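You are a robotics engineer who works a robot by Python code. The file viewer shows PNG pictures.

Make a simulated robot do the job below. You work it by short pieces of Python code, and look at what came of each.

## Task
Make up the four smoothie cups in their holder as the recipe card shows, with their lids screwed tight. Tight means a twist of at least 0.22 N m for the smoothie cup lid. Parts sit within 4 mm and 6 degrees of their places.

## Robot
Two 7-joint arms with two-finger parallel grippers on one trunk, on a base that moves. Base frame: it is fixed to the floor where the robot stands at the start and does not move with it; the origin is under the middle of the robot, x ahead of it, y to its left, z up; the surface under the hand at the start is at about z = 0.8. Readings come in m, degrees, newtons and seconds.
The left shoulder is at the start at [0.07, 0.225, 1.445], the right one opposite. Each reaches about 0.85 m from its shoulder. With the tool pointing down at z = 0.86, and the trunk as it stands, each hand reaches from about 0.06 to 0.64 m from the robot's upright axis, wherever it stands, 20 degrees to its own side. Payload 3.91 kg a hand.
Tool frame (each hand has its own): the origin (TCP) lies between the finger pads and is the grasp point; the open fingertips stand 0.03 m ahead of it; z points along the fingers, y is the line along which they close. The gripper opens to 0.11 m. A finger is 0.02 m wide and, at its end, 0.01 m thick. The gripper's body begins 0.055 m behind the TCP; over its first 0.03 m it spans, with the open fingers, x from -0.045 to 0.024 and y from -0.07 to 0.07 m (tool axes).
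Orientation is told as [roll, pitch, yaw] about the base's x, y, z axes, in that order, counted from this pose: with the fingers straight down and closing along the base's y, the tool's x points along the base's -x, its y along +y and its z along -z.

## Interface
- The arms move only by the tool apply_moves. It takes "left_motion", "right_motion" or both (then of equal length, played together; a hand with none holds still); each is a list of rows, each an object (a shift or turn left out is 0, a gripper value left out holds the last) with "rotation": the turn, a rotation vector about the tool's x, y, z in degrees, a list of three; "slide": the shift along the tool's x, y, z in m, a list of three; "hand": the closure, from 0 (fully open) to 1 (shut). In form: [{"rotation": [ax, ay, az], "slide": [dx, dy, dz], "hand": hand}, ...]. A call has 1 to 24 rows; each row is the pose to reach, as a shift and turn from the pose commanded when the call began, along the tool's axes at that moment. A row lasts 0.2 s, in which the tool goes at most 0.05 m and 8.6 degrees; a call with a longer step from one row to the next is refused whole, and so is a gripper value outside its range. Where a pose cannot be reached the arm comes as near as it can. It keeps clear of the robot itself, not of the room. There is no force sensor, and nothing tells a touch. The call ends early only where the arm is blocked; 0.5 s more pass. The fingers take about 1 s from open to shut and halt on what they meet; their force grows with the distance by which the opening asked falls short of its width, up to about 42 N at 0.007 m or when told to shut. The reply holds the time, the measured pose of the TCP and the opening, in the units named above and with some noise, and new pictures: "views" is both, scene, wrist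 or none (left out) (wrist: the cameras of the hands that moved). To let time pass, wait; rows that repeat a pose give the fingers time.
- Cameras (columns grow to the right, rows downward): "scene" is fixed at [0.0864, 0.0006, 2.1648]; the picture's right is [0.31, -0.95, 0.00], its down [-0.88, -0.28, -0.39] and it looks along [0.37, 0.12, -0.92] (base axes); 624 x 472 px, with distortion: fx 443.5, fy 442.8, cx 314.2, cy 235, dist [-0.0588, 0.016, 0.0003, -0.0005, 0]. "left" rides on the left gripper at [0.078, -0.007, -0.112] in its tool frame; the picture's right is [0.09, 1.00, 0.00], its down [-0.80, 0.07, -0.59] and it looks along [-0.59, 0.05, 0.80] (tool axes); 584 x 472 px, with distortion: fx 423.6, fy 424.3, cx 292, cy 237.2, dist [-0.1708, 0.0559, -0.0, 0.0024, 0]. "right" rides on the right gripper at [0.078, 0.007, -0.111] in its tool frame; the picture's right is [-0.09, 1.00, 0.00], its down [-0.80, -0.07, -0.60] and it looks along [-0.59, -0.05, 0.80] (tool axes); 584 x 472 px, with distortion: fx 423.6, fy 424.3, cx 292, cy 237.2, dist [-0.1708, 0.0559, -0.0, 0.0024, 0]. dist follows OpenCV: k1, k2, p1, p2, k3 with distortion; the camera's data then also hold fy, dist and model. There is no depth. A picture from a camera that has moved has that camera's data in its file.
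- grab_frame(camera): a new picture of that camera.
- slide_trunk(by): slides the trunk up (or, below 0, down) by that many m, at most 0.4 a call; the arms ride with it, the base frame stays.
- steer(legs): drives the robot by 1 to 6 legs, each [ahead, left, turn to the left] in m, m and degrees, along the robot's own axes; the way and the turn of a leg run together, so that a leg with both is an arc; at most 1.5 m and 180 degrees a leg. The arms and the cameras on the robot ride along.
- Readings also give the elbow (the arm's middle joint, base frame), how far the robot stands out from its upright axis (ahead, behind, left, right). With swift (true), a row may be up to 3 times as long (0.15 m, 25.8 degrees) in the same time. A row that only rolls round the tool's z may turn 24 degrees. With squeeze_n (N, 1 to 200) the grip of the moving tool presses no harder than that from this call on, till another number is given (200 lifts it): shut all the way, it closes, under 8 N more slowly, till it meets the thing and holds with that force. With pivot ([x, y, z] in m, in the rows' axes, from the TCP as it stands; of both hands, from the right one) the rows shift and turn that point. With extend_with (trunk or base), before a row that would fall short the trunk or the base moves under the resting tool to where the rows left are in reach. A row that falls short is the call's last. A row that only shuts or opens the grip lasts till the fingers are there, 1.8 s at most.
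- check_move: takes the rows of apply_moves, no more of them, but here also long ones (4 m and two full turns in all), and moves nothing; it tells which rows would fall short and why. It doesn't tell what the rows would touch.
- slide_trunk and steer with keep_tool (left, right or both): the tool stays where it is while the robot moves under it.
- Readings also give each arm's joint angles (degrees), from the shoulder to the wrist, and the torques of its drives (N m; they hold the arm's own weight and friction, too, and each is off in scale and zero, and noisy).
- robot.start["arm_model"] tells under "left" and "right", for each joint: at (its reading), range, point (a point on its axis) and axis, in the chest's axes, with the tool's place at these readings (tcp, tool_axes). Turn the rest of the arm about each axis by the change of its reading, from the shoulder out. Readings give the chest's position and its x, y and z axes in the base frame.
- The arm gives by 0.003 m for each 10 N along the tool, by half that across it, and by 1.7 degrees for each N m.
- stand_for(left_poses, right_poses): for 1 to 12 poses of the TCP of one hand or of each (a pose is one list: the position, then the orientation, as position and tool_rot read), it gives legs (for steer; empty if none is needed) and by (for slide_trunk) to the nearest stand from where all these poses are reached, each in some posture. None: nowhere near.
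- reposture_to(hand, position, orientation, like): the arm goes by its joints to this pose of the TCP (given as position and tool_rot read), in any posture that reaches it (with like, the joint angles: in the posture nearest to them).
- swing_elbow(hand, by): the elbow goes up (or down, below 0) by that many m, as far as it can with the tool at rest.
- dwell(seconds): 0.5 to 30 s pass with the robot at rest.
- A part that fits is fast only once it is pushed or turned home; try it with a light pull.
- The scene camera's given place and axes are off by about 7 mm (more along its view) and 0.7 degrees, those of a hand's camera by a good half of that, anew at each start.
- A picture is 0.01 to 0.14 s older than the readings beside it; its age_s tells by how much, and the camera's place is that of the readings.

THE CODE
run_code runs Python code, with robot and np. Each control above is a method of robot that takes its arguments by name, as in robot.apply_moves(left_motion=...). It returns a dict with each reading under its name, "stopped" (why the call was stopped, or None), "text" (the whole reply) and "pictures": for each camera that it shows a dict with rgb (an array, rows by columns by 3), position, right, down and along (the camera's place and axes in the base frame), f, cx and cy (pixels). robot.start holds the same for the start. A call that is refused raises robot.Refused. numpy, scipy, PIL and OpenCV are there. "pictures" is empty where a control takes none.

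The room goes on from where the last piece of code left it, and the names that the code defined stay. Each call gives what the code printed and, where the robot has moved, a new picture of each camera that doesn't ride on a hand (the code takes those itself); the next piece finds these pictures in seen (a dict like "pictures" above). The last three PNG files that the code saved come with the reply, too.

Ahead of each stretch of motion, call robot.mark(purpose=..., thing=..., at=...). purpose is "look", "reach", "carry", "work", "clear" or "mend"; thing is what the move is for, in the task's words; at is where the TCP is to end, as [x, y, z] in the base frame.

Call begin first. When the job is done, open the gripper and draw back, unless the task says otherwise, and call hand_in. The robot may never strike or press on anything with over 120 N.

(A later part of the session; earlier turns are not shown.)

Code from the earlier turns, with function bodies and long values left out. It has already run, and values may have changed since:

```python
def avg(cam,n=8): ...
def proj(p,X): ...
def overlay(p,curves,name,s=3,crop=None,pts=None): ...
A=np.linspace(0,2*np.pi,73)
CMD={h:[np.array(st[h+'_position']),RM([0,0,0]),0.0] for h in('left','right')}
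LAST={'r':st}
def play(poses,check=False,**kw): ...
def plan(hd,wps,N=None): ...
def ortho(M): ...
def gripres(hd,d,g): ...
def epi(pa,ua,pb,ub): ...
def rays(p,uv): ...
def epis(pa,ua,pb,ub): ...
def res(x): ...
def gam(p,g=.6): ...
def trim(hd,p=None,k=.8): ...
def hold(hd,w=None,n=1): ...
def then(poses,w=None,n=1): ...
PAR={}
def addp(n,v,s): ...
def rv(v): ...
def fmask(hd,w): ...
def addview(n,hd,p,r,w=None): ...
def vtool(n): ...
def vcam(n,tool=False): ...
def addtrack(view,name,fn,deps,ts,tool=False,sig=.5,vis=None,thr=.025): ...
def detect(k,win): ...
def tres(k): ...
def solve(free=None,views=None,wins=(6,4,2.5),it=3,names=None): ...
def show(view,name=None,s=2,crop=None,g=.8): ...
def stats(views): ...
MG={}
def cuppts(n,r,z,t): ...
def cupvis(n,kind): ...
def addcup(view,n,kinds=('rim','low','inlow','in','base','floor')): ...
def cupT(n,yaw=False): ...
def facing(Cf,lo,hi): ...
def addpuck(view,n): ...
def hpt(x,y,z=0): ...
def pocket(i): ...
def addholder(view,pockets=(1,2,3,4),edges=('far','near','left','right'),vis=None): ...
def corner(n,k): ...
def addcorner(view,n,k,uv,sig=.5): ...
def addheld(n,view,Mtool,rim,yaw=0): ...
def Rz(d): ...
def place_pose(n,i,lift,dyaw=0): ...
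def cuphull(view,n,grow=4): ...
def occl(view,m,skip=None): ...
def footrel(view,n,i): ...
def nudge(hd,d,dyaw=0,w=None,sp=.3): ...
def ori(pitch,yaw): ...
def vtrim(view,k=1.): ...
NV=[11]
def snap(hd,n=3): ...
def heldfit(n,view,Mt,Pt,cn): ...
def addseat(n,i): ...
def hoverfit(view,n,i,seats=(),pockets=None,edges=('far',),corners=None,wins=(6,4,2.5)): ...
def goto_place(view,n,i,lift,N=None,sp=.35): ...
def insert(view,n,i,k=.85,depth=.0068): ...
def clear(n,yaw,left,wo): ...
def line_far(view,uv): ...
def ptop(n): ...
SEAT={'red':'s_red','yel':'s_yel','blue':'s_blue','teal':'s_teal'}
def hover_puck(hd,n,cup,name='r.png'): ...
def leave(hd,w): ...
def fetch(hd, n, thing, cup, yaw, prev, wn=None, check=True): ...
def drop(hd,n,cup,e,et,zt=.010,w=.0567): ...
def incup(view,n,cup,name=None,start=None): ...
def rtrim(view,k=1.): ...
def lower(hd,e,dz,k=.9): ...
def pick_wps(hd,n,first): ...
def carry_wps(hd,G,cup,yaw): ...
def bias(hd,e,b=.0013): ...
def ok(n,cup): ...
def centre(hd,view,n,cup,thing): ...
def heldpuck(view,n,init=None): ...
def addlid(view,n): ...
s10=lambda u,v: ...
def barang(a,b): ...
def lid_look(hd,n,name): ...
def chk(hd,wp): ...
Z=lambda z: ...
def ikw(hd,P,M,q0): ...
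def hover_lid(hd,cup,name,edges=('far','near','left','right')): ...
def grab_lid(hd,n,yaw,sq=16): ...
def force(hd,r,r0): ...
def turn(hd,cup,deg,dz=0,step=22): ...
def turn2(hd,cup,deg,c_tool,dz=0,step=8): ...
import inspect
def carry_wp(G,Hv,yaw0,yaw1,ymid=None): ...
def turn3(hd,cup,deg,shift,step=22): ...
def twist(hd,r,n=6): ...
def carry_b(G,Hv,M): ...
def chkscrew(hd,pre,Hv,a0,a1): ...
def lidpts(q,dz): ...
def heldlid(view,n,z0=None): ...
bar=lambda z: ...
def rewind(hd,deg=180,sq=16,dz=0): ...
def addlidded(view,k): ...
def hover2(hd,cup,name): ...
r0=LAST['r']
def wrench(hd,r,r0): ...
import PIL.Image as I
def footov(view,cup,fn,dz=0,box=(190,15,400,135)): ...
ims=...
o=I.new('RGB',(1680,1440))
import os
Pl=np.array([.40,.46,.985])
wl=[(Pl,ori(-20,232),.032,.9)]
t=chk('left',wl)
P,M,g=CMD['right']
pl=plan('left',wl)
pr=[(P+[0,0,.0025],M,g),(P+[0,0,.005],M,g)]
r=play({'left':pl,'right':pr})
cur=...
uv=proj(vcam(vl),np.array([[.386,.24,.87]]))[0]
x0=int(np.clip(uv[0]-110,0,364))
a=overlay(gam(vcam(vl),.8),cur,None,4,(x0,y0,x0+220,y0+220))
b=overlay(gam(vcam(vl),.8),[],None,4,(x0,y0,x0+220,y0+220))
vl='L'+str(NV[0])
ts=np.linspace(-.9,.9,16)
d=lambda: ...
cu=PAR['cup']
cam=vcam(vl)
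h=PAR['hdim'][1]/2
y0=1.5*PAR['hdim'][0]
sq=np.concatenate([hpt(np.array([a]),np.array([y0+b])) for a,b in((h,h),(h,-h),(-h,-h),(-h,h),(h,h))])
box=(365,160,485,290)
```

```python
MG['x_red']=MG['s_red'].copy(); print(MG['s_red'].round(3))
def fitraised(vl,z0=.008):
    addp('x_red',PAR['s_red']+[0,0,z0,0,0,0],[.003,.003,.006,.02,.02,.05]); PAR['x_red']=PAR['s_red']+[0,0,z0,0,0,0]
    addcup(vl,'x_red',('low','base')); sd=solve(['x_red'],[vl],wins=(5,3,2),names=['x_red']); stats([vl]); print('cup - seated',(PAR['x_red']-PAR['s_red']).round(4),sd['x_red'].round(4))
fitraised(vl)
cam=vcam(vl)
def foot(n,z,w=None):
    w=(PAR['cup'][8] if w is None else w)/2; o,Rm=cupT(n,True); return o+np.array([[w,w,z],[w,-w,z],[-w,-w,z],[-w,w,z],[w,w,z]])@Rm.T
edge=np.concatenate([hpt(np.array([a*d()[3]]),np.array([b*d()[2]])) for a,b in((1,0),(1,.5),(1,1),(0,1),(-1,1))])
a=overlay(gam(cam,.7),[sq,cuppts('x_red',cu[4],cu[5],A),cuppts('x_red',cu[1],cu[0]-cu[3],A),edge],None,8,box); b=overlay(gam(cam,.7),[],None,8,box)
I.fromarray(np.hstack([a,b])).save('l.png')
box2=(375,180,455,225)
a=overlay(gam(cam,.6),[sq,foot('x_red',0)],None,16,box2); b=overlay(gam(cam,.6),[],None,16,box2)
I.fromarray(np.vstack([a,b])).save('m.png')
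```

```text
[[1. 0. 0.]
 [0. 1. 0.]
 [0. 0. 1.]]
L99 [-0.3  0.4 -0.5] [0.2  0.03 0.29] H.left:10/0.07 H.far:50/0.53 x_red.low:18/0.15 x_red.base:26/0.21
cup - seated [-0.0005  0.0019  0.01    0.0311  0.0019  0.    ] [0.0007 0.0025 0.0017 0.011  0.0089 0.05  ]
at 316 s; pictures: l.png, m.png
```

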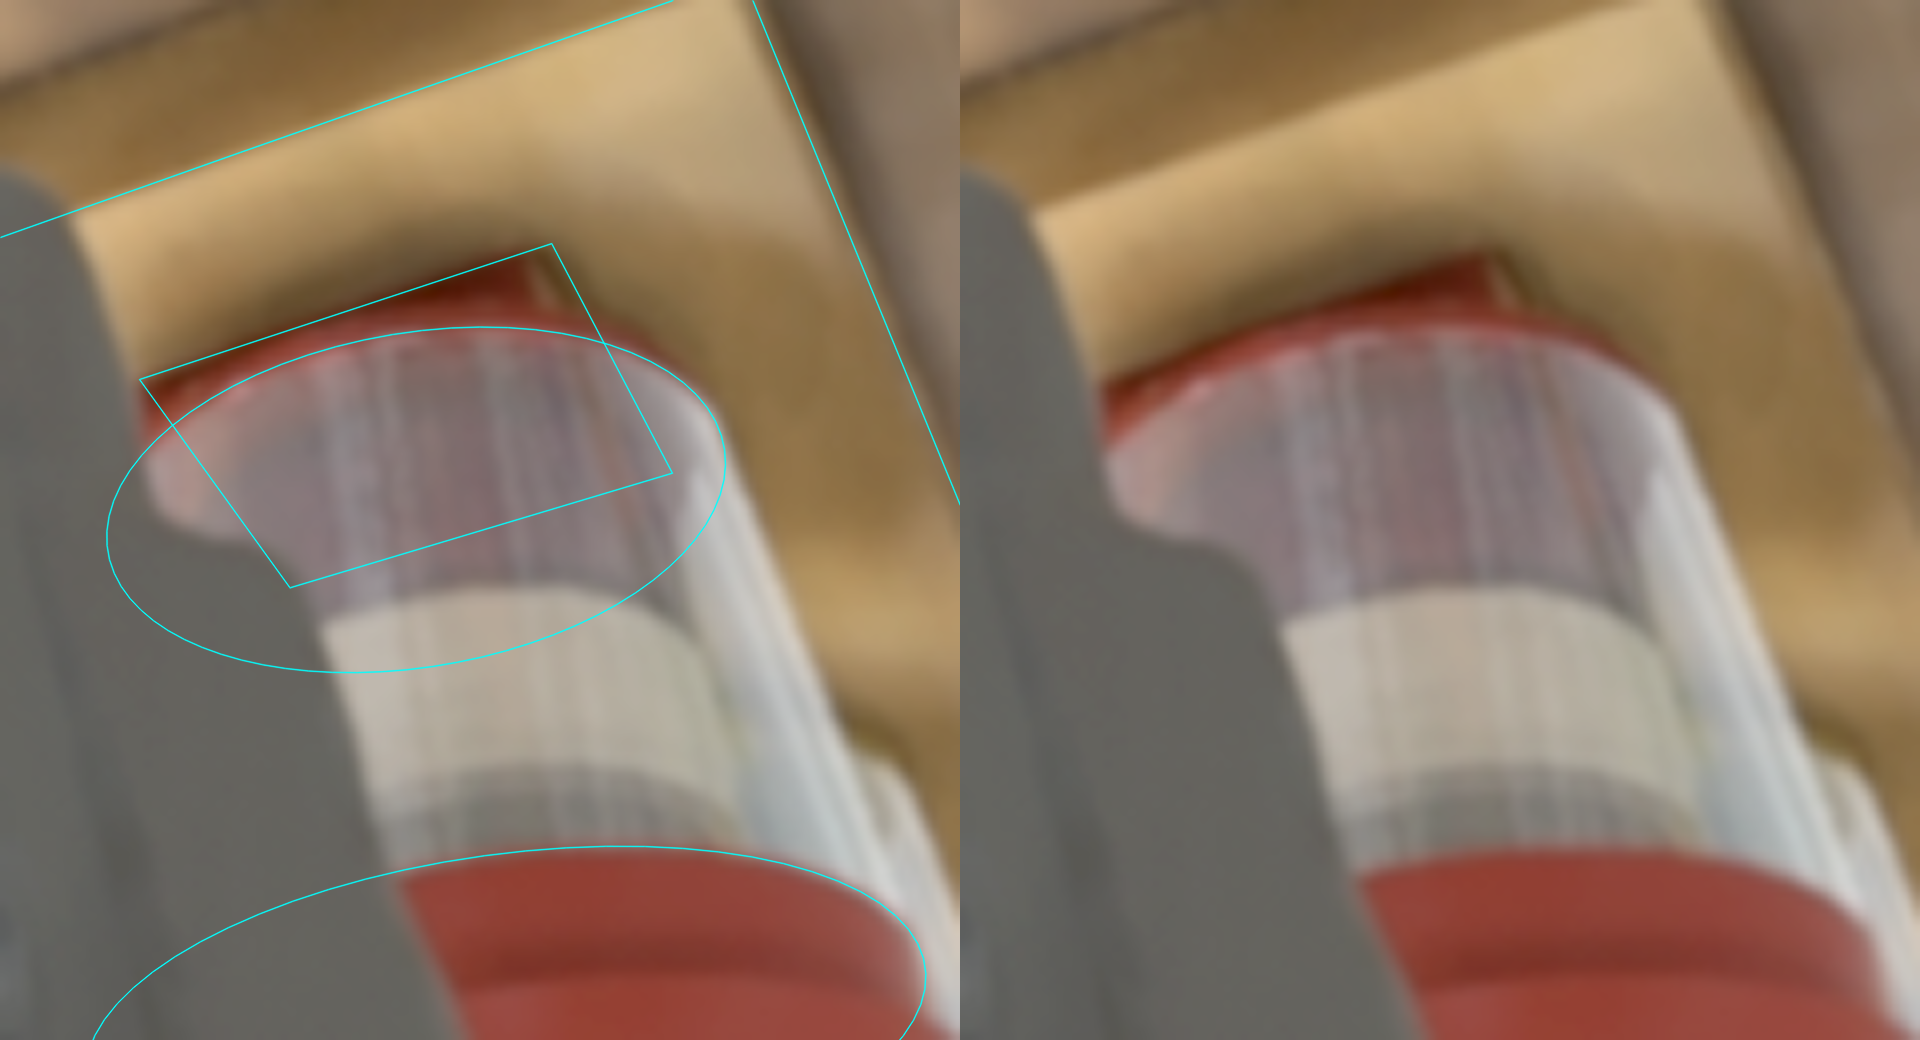

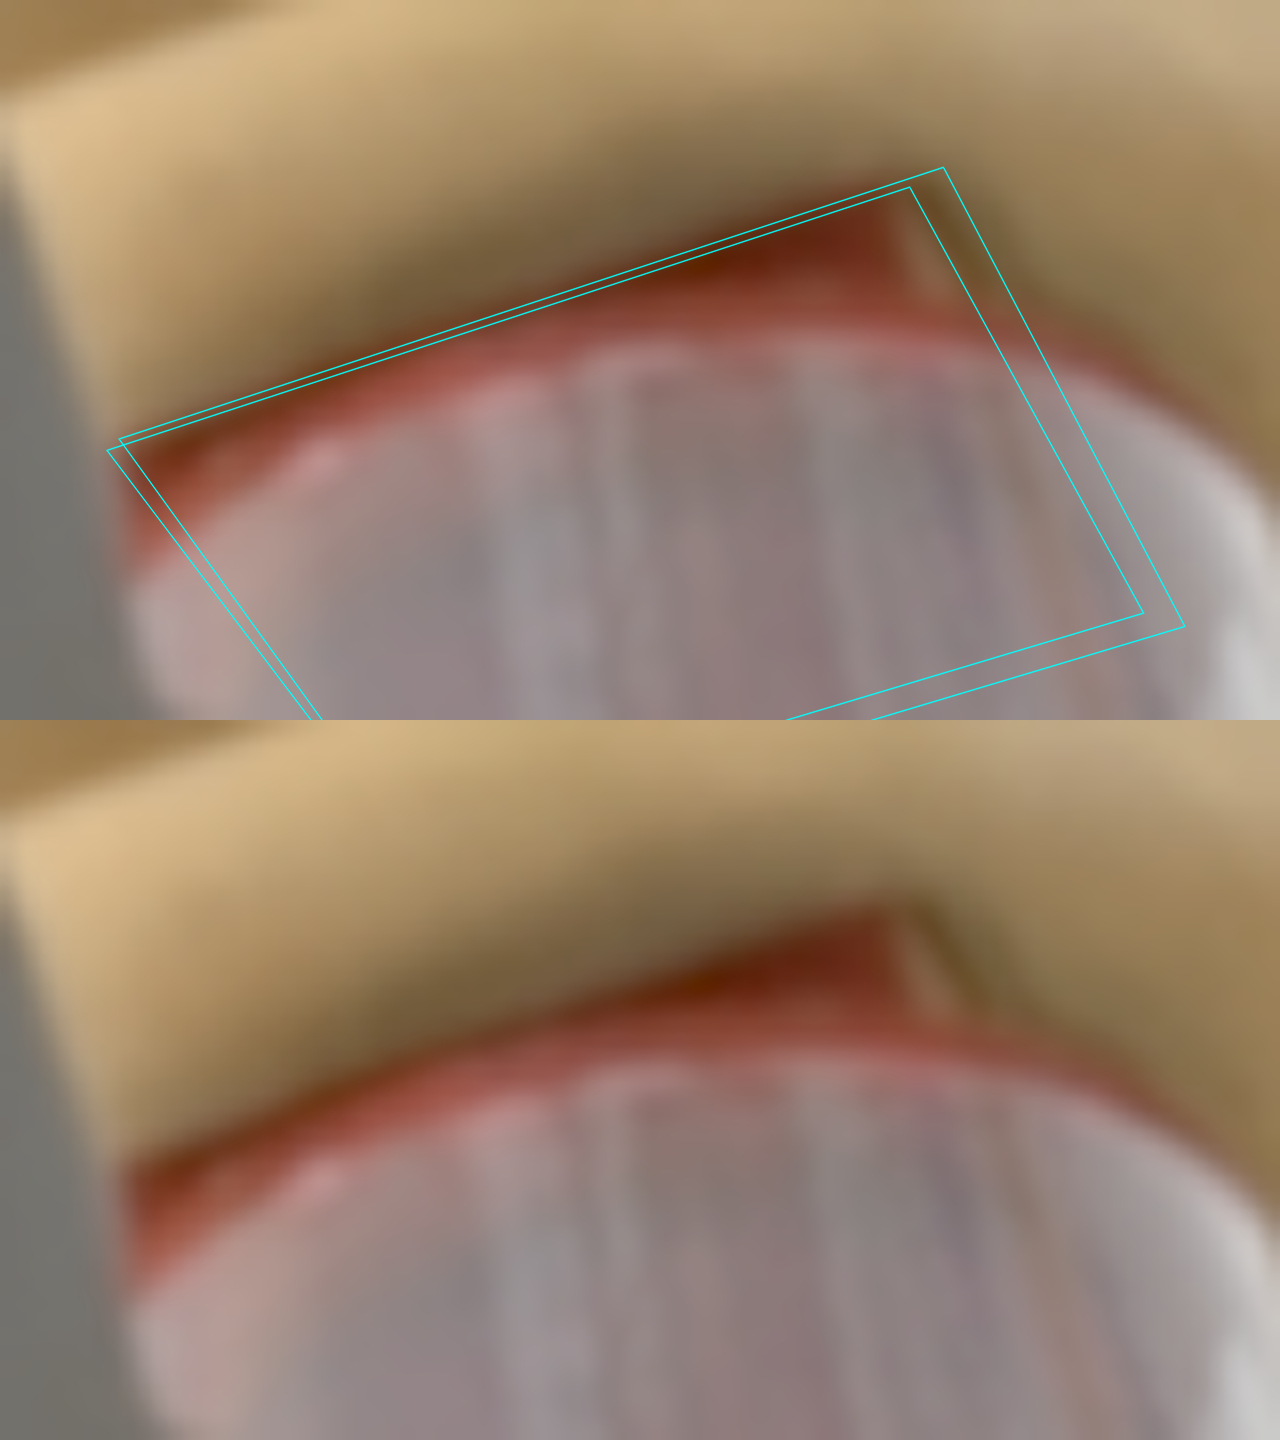

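```python
P,M,g=CMD['right']
r=play({'right':[(P+[0,0,.0035],M,g),(P+[.002,-.002,.0035],M,g)]})
print(wrench('right',r,r0))
v,e,hl=hover2('right','red','r.png')
def leftview(z0=.008,n=6):
    NV[0]+=1; vl='L'+str(NV[0]); addview(vl,'left',avg('left',n),LAST['r']); d=lambda:PAR['hdim']
    addtrack(vl,'H.left',lambda t:hpt(t*d()[3],d()[2]),['hold','hdim'],np.linspace(-.9,.9,16),thr=.015)
    addtrack(vl,'H.far',lambda t:hpt(d()[3],t*d()[2]),['hold','hdim'],np.linspace(-.97,.97,50),thr=.015)
    addp('v_'+vl,np.zeros(6),[.001]*3+[np.radians(.25)]*3); solve(['v_'+vl],[vl],wins=(5,3,2),names=['H.'])
    fitraised(vl,z0); cam=vcam(vl); print('foot - pocket',(cupT('x_red')[0]-sq[:4].mean(0)).round(4))
    a=overlay(gam(cam,.7),[sq,cuppts('x_red',cu[4],cu[5],A),cuppts('x_red',cu[1],cu[0]-cu[3],A),edge],None,7,(365,160,495,300)); b=overlay(gam(cam,.7),[],None,7,(365,160,495,300))
    I.fromarray(np.hstack([a,b])).save('l.png')
    a=overlay(gam(cam,.6),[sq,foot('x_red',0)],None,14,box2); b=overlay(gam(cam,.6),[],None,14,box2)
    I.fromarray(np.vstack([a,b])).save('m.png'); return vl
vl2=leftview(.011)
```

```text
t 316.6 stopped None
  right [0.3871, 0.2352, 0.9591] [-0.9, 0.4, -109.7] w 0.0153 err [-3.1 -2.9 -0.7] q [70.0, -9.3, -119.7, 95.4, -64.4, -21.7, -55.3] tq [13.6, -1.32, 8.32, 1.07, -0.28, -0.97, -0.07]
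  ! right joints allow a turn about the tool's z of: [240.0, -90.0]
(array([-3. ,  0.9, -4.9]), array([ 0.15,  0.56, -0.23]))
R100 [0.7 2.  1.1] [ 0.12 -0.07  0.03] hl_redR100.top:39/0.37 hl_redR100.topn:22/1.10 hl_redR100.bot:29/0.23 H.far:18/0.23 H.near:3/0.08 H.left:8/0.20 t_yel.top:16/0.44
lid in tool [ 0.0008 -0.0002  0.032   0.0098  0.0027] bottom-rim [ 0.0013 -0.0019  0.0032] tool-rim [ 0.0017 -0.0035  0.0479] tilt [  -0.9    0.6 -109.7]
L101 [ 0.   0.3 -0.4] [ 0.16 -0.02  0.3 ] H.left:10/0.05 H.far:47/0.51 x_red.low:19/0.18 x_red.base:26/0.20
cup - seated [0.0009 0.0019 0.0107 0.0327 0.0086 0.    ] [0.0007 0.0025 0.0017 0.0108 0.0089 0.05  ]
foot - pocket [0.0005 0.0055 0.004 ]
at 317 s; pictures: scene, r.png, l.png, m.png
```

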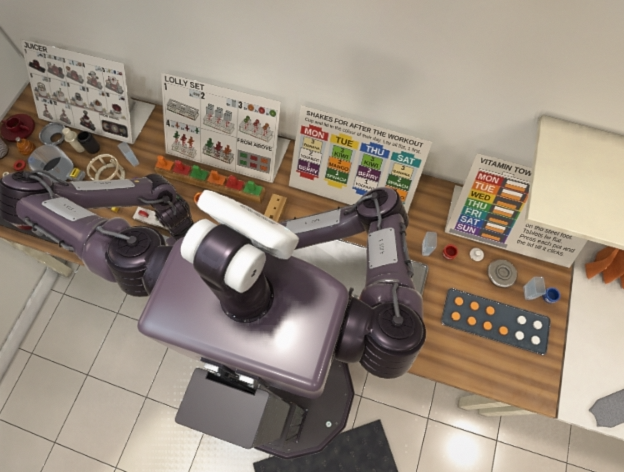

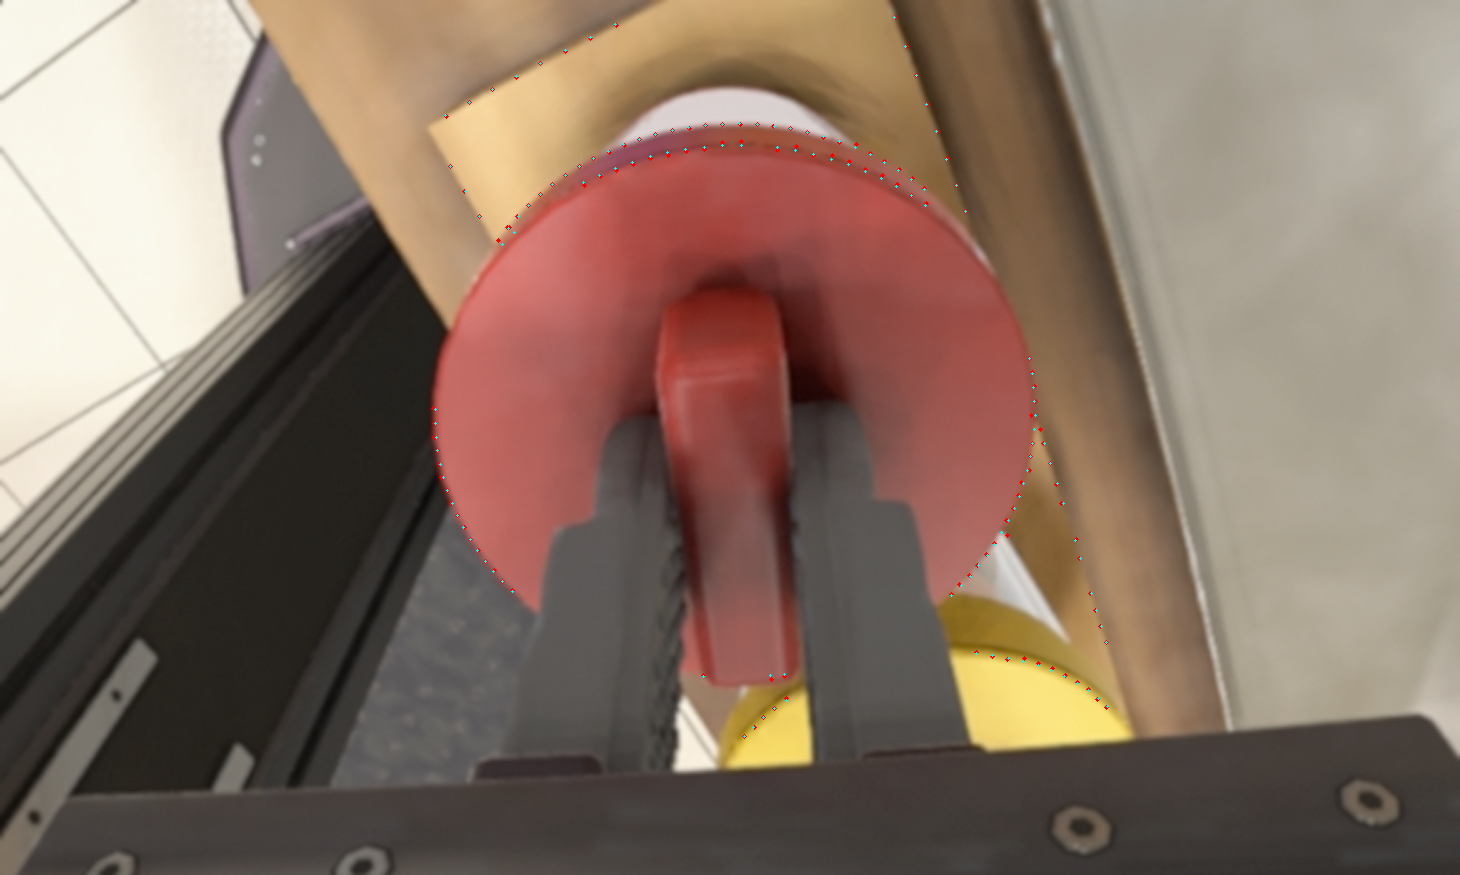

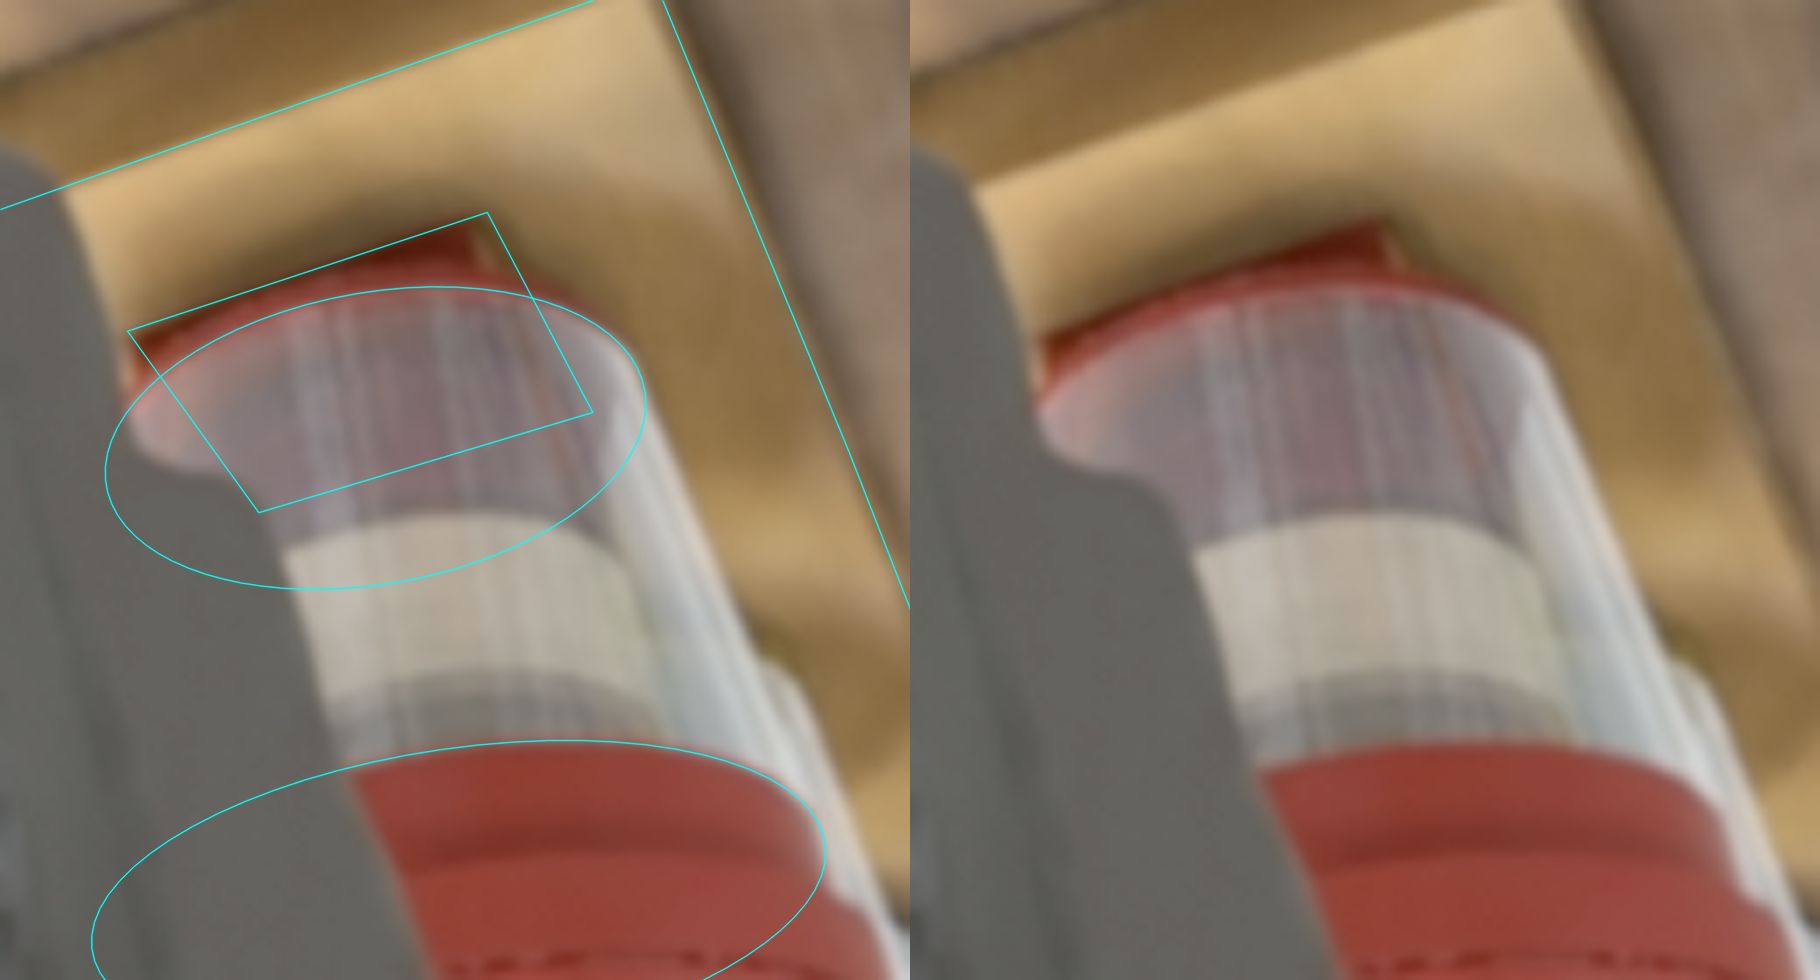

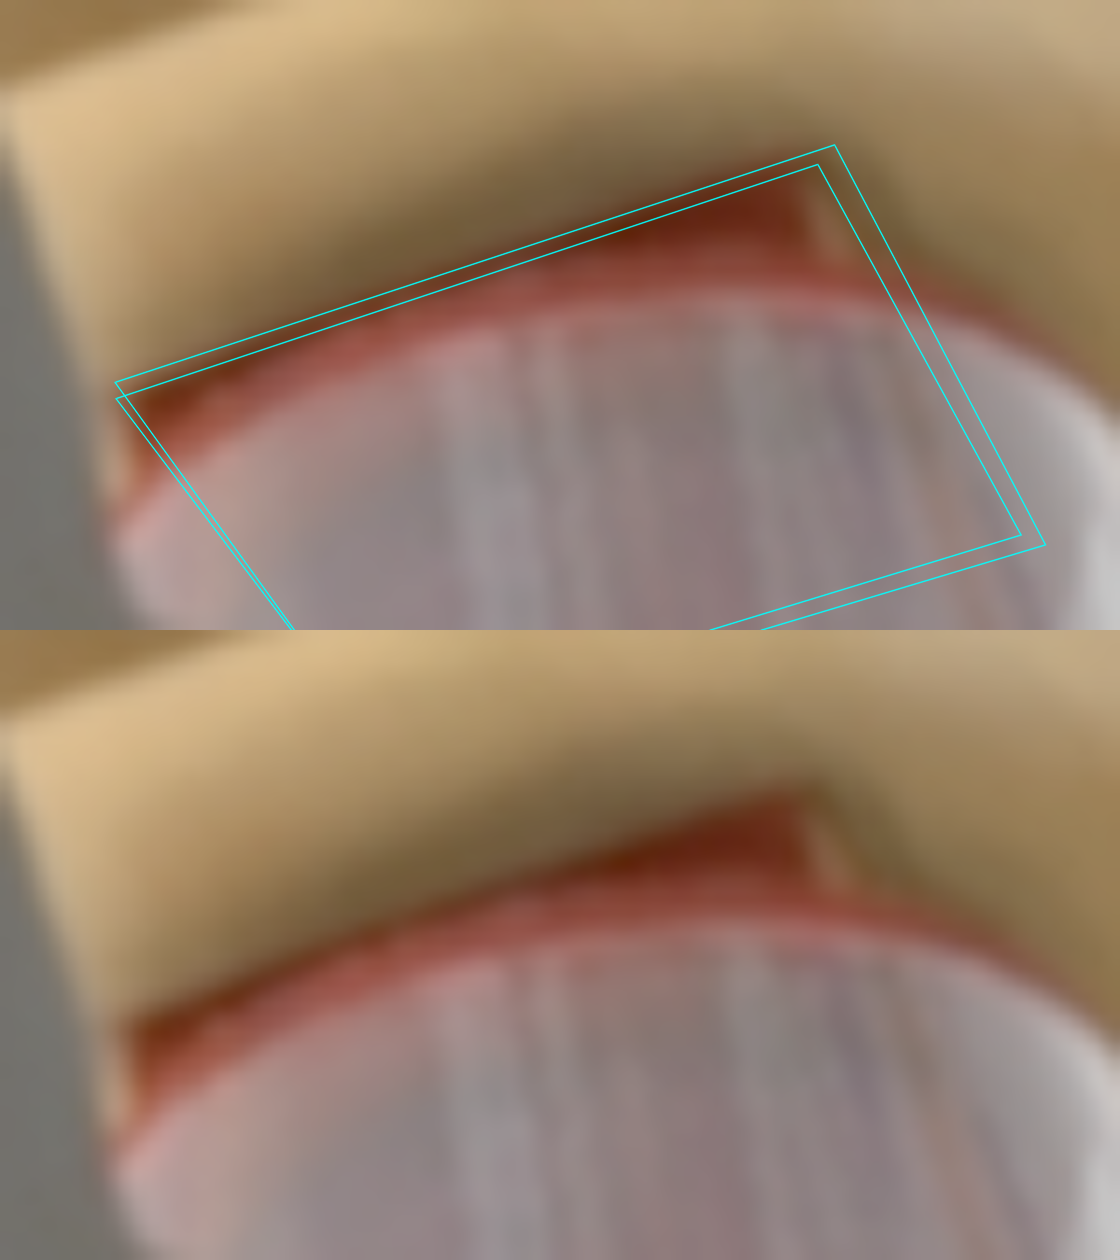

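```python
P,M,g=CMD['right']
r=play({'right':[(P+[0,-.0008,-.0015],M,g),(P+[0,-.0008,-.0035],M,g),(P+[0,-.0008,-.0055],M,g)]})
print(wrench('right',r,r0))
v,e,hl=hover2('right','red',None)
vl3=leftview(.007)
```

```text
t 317.4 stopped None
  right [0.3847, 0.2341, 0.9578] [-0.7, 0.8, -109.7] w 0.0153 err [-5.5 -3.2  3.5] q [69.9, -9.2, -120.0, 95.6, -64.1, -22.2, -55.3] tq [11.16, -0.73, 5.68, -0.85, 0.1, -1.16, -0.04]
  ! right joints allow a turn about the tool's z of: [240.0, -90.0]
(array([-3.3, -1.2,  9.4]), array([ 0.34,  0.76, -0.16]))
R102 [1.7 1.8 0.8] [0.13 0.   0.09] hl_redR102.top:41/0.35 hl_redR102.topn:19/0.86 hl_redR102.bot:28/0.21 H.far:15/0.17 H.near:3/0.09 H.left:8/0.18 t_yel.top:16/0.38
lid in tool [ 0.0008 -0.0002  0.0319  0.0151  0.0033] bottom-rim [ 0.0009 -0.0025  0.0024] tool-rim [ 0.0011 -0.0044  0.047 ] tilt [  -0.8    0.9 -109.7]
L103 [-0.2  0.3 -0.3] [0.14 0.01 0.26] H.left:10/0.06 H.far:48/0.50 x_red.low:19/0.18 x_red.base:26/0.19
cup - seated [0.0006 0.0016 0.0104 0.0353 0.0045 0.    ] [0.0007 0.0025 0.0017 0.0109 0.0088 0.05  ]
foot - pocket [0.0006 0.0054 0.0037]
at 317 s; pictures: scene, l.png, m.png
```

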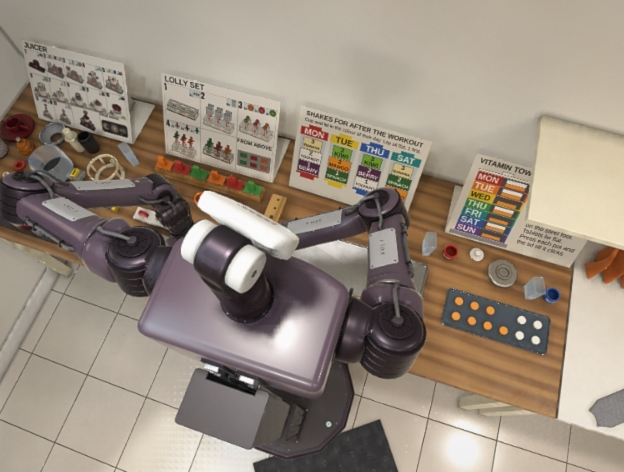

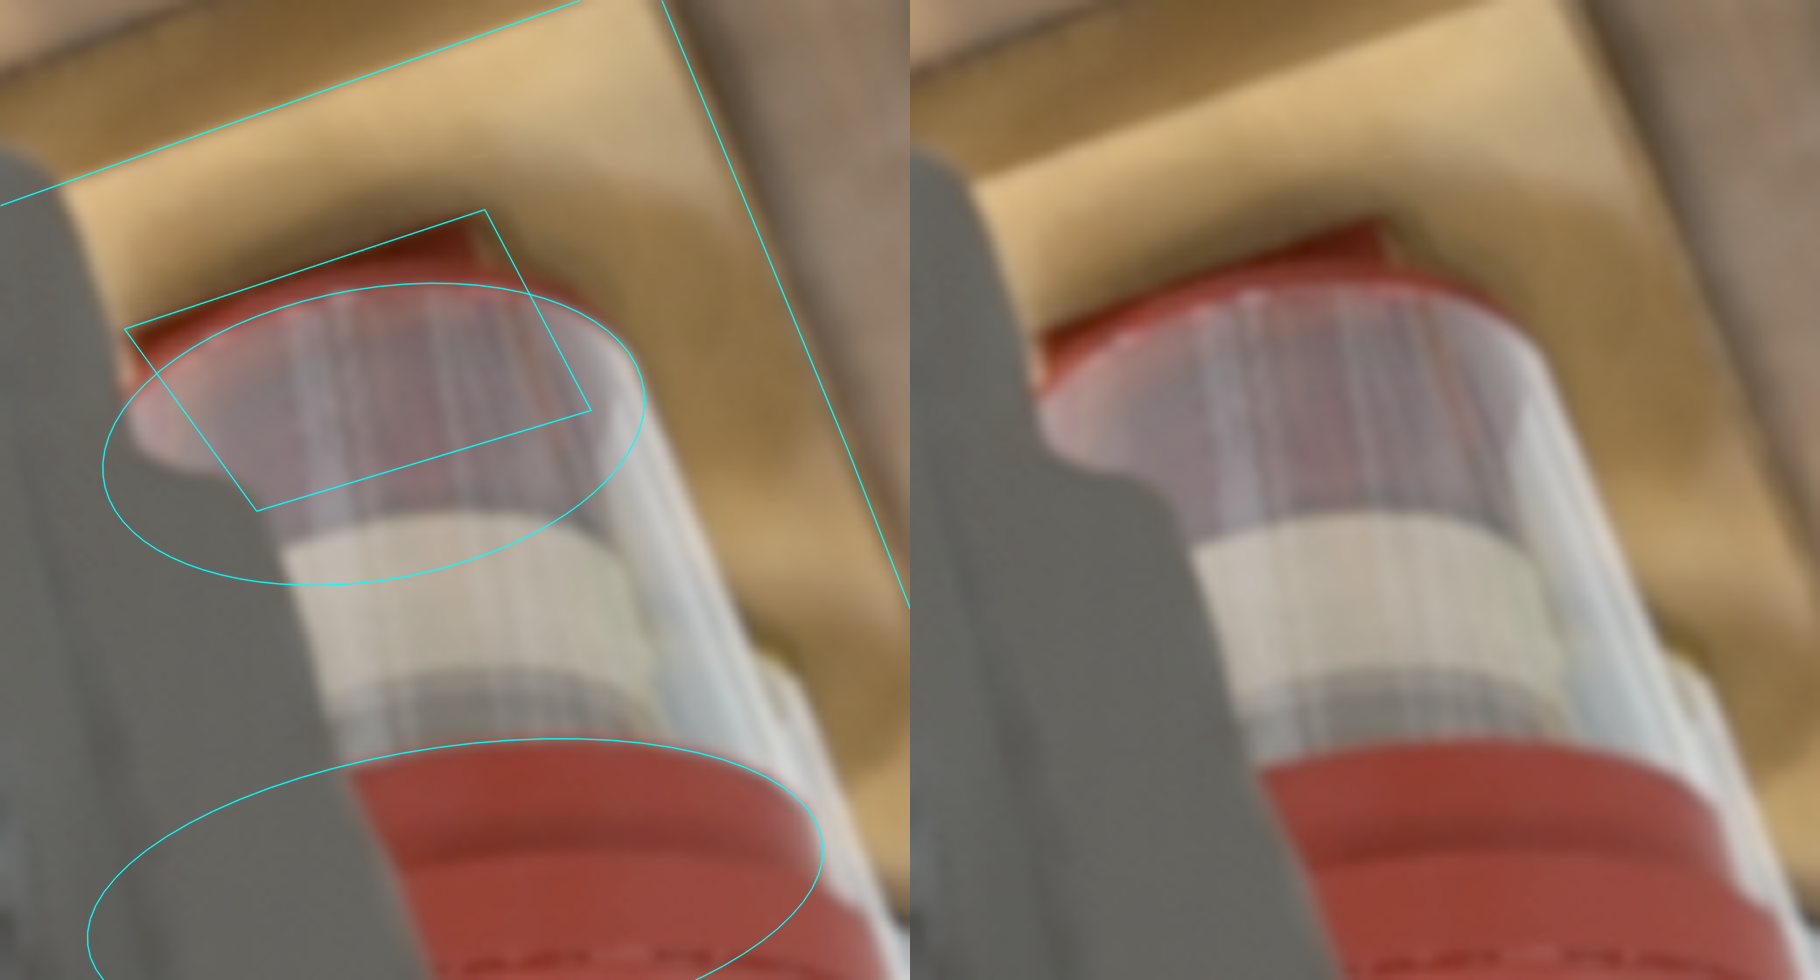

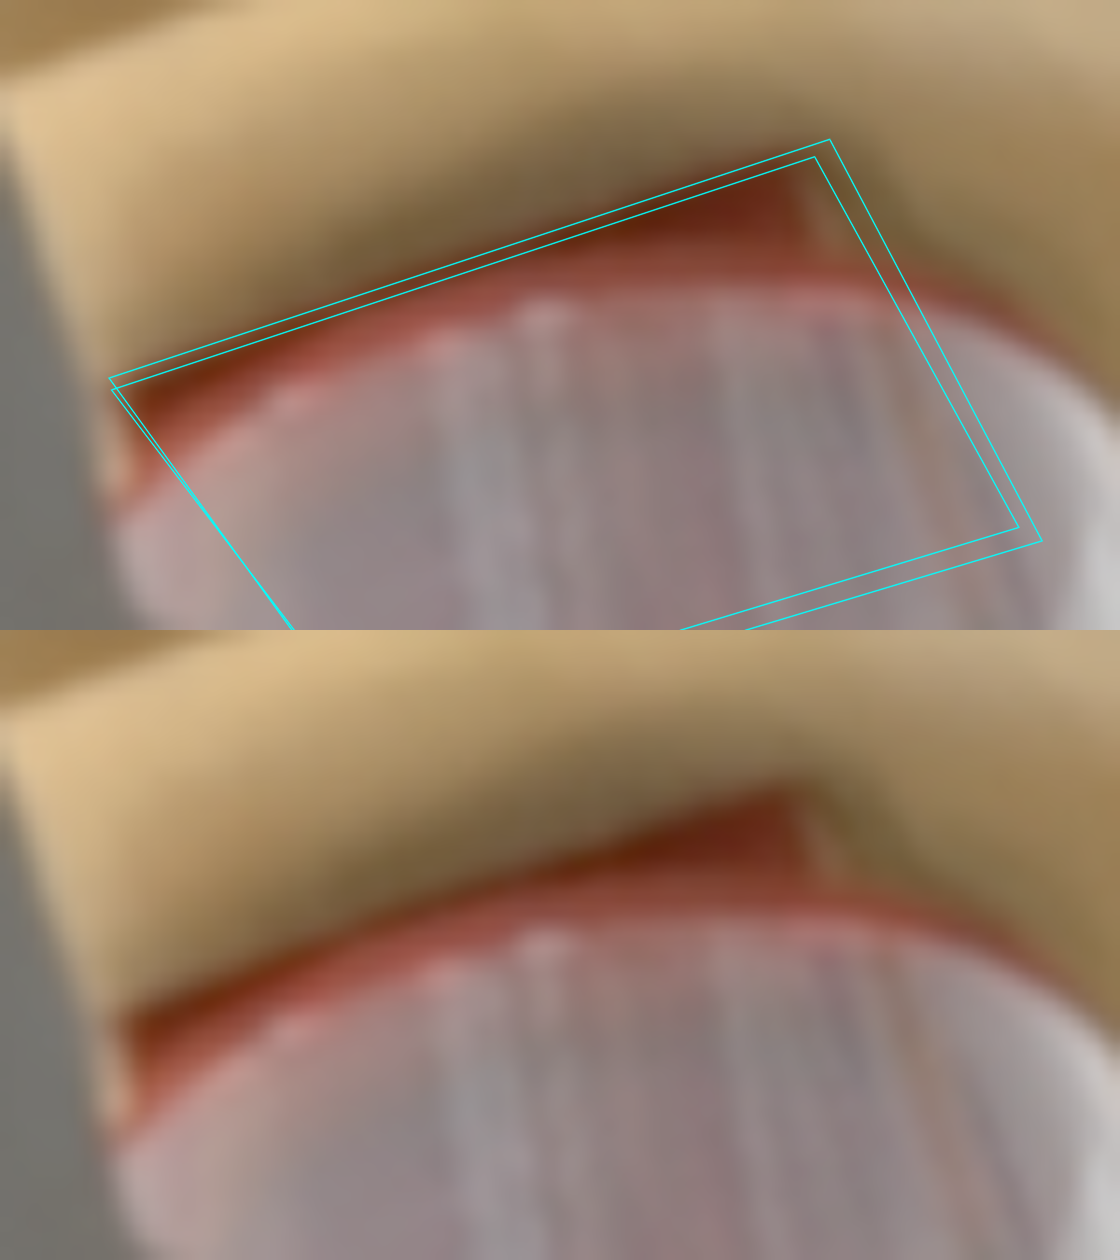

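```python
P,M,g=CMD['right']
Fp=np.array([P[0],P[1],P[2]-.137])   # foot, as commanded
Rc=rv(np.radians([-1.3,-.3,0]))
def about(P,M,Fp,Rc,sh): return (Fp+Rc@(P-Fp)+np.array(sh),Rc@M,g)
r=play({'right':[(P+[0,0,.0045],M,g),(P+[0,0,.009],M,g),about(P,M,Fp,Rc,[0,0,.009])]})
print(wrench('right',r,r0))
v,e,hl=hover2('right','red','r.png')
def footfrom(v,hl):
    P,M=vtool(v); q=PAR[hl]; Rm=rv(np.array([q[4],q[3]+.004,0])); ax=M@Rm[:,2]; top=P+M@q[:3]; f=top+ax*(.0127-.0049+.0979)
    print('by lid: foot - pocket',(f-sq[:4].mean(0)).round(4),'tilt about x,y',np.degrees([ax[1],-ax[0]]).round(2)); return f,ax
footfrom(v,hl)
vl4=leftview(.012)
```

```text
t 318.5 stopped None
  right [0.3855, 0.2376, 0.9629] [0.7, -0.7, -109.7] w 0.0153 err [-4.  -2.8 -0.4] q [70.2, -11.3, -119.4, 94.5, -67.1, -21.7, -53.3] tq [11.72, -2.82, 9.03, 2.36, 0.16, -0.18, -0.14]
  ! right joints allow a turn about the tool's z of: [230.0, -80.0]
(array([ 0.8, -0.3, -5.6]), array([ 0.42,  0.05, -0.39]))
Traceback (most recent call last):
  File "code114", line 2, in hover2
    v=snap(hd); nm,m,cen=heldlid(v,cup); s_=SEAT[cup]; ks=list(SEAT); i=ks.index(cup)
  File "code31", line 6, in snap
    NV[0]+=1; nm=hd[0].upper()+str(NV[0]); addview(nm,hd,avg(hd,n),LAST['r']); return nm
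                                           ~~~~~~~^^^^^^^^^^^^^^^^^^^^^^^^^^^
  File "code23", line 18, in addview
    P,M=tool_of(p,hd); P=(P+np.array(r[hd+'_position']))/2; M=ortho(M+RM(r[hd+'_tool_rot']))
        ~~~~~~~^^^^^^
  File "code17", line 7, in tool_of
    t,Rm=NOM[hd]; M=ortho(Rc(p))@Rm.T; return np.array(p['position'])-M@t,M
                          ~~^^^
TypeError: 'numpy.ndarray' object is not callable
at 319 s; pictures: scene
```

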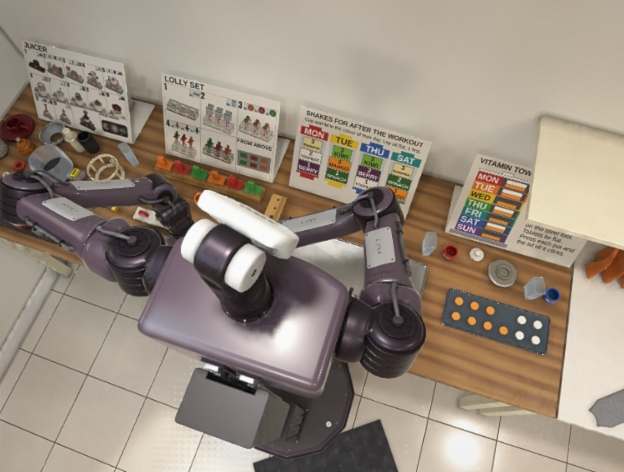

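```python
import linecache
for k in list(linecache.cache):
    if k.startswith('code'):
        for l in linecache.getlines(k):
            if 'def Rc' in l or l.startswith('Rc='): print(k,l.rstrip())
def Rc(p): return np.array([p['right'],p['down'],p['along']]).T
v,e,hl=hover2('right','red','r.png')
def footfrom(v,hl):
    P,M=vtool(v); q=PAR[hl]; Rm=rv(np.array([q[4],q[3]+.004,0])); ax=M@Rm[:,2]; top=P+M@q[:3]; f=top+ax*(.0127-.0049+.0979)
    print('by lid: foot - pocket',(f-sq[:4].mean(0)).round(4),'tilt about x,y',np.degrees([ax[1],-ax[0]]).round(2)); return f,ax
footfrom(v,hl)
vl4=leftview(.012)
```

```text
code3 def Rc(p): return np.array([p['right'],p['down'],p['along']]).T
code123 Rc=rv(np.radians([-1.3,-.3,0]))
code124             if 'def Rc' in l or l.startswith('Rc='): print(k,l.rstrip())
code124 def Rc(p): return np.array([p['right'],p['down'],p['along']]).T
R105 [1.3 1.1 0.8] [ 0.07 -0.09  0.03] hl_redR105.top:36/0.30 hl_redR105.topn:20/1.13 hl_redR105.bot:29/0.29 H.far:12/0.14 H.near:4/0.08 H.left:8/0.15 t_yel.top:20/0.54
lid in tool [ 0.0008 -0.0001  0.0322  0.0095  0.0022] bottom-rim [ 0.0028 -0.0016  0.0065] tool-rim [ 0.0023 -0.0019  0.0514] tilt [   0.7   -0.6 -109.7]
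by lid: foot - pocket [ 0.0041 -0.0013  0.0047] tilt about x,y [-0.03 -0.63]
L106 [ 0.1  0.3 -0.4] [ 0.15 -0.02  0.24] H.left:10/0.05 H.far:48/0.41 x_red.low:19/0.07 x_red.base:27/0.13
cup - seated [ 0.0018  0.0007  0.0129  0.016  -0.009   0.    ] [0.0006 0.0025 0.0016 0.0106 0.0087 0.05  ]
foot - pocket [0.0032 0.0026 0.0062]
at 319 s; pictures: r.png, l.png, m.png
```

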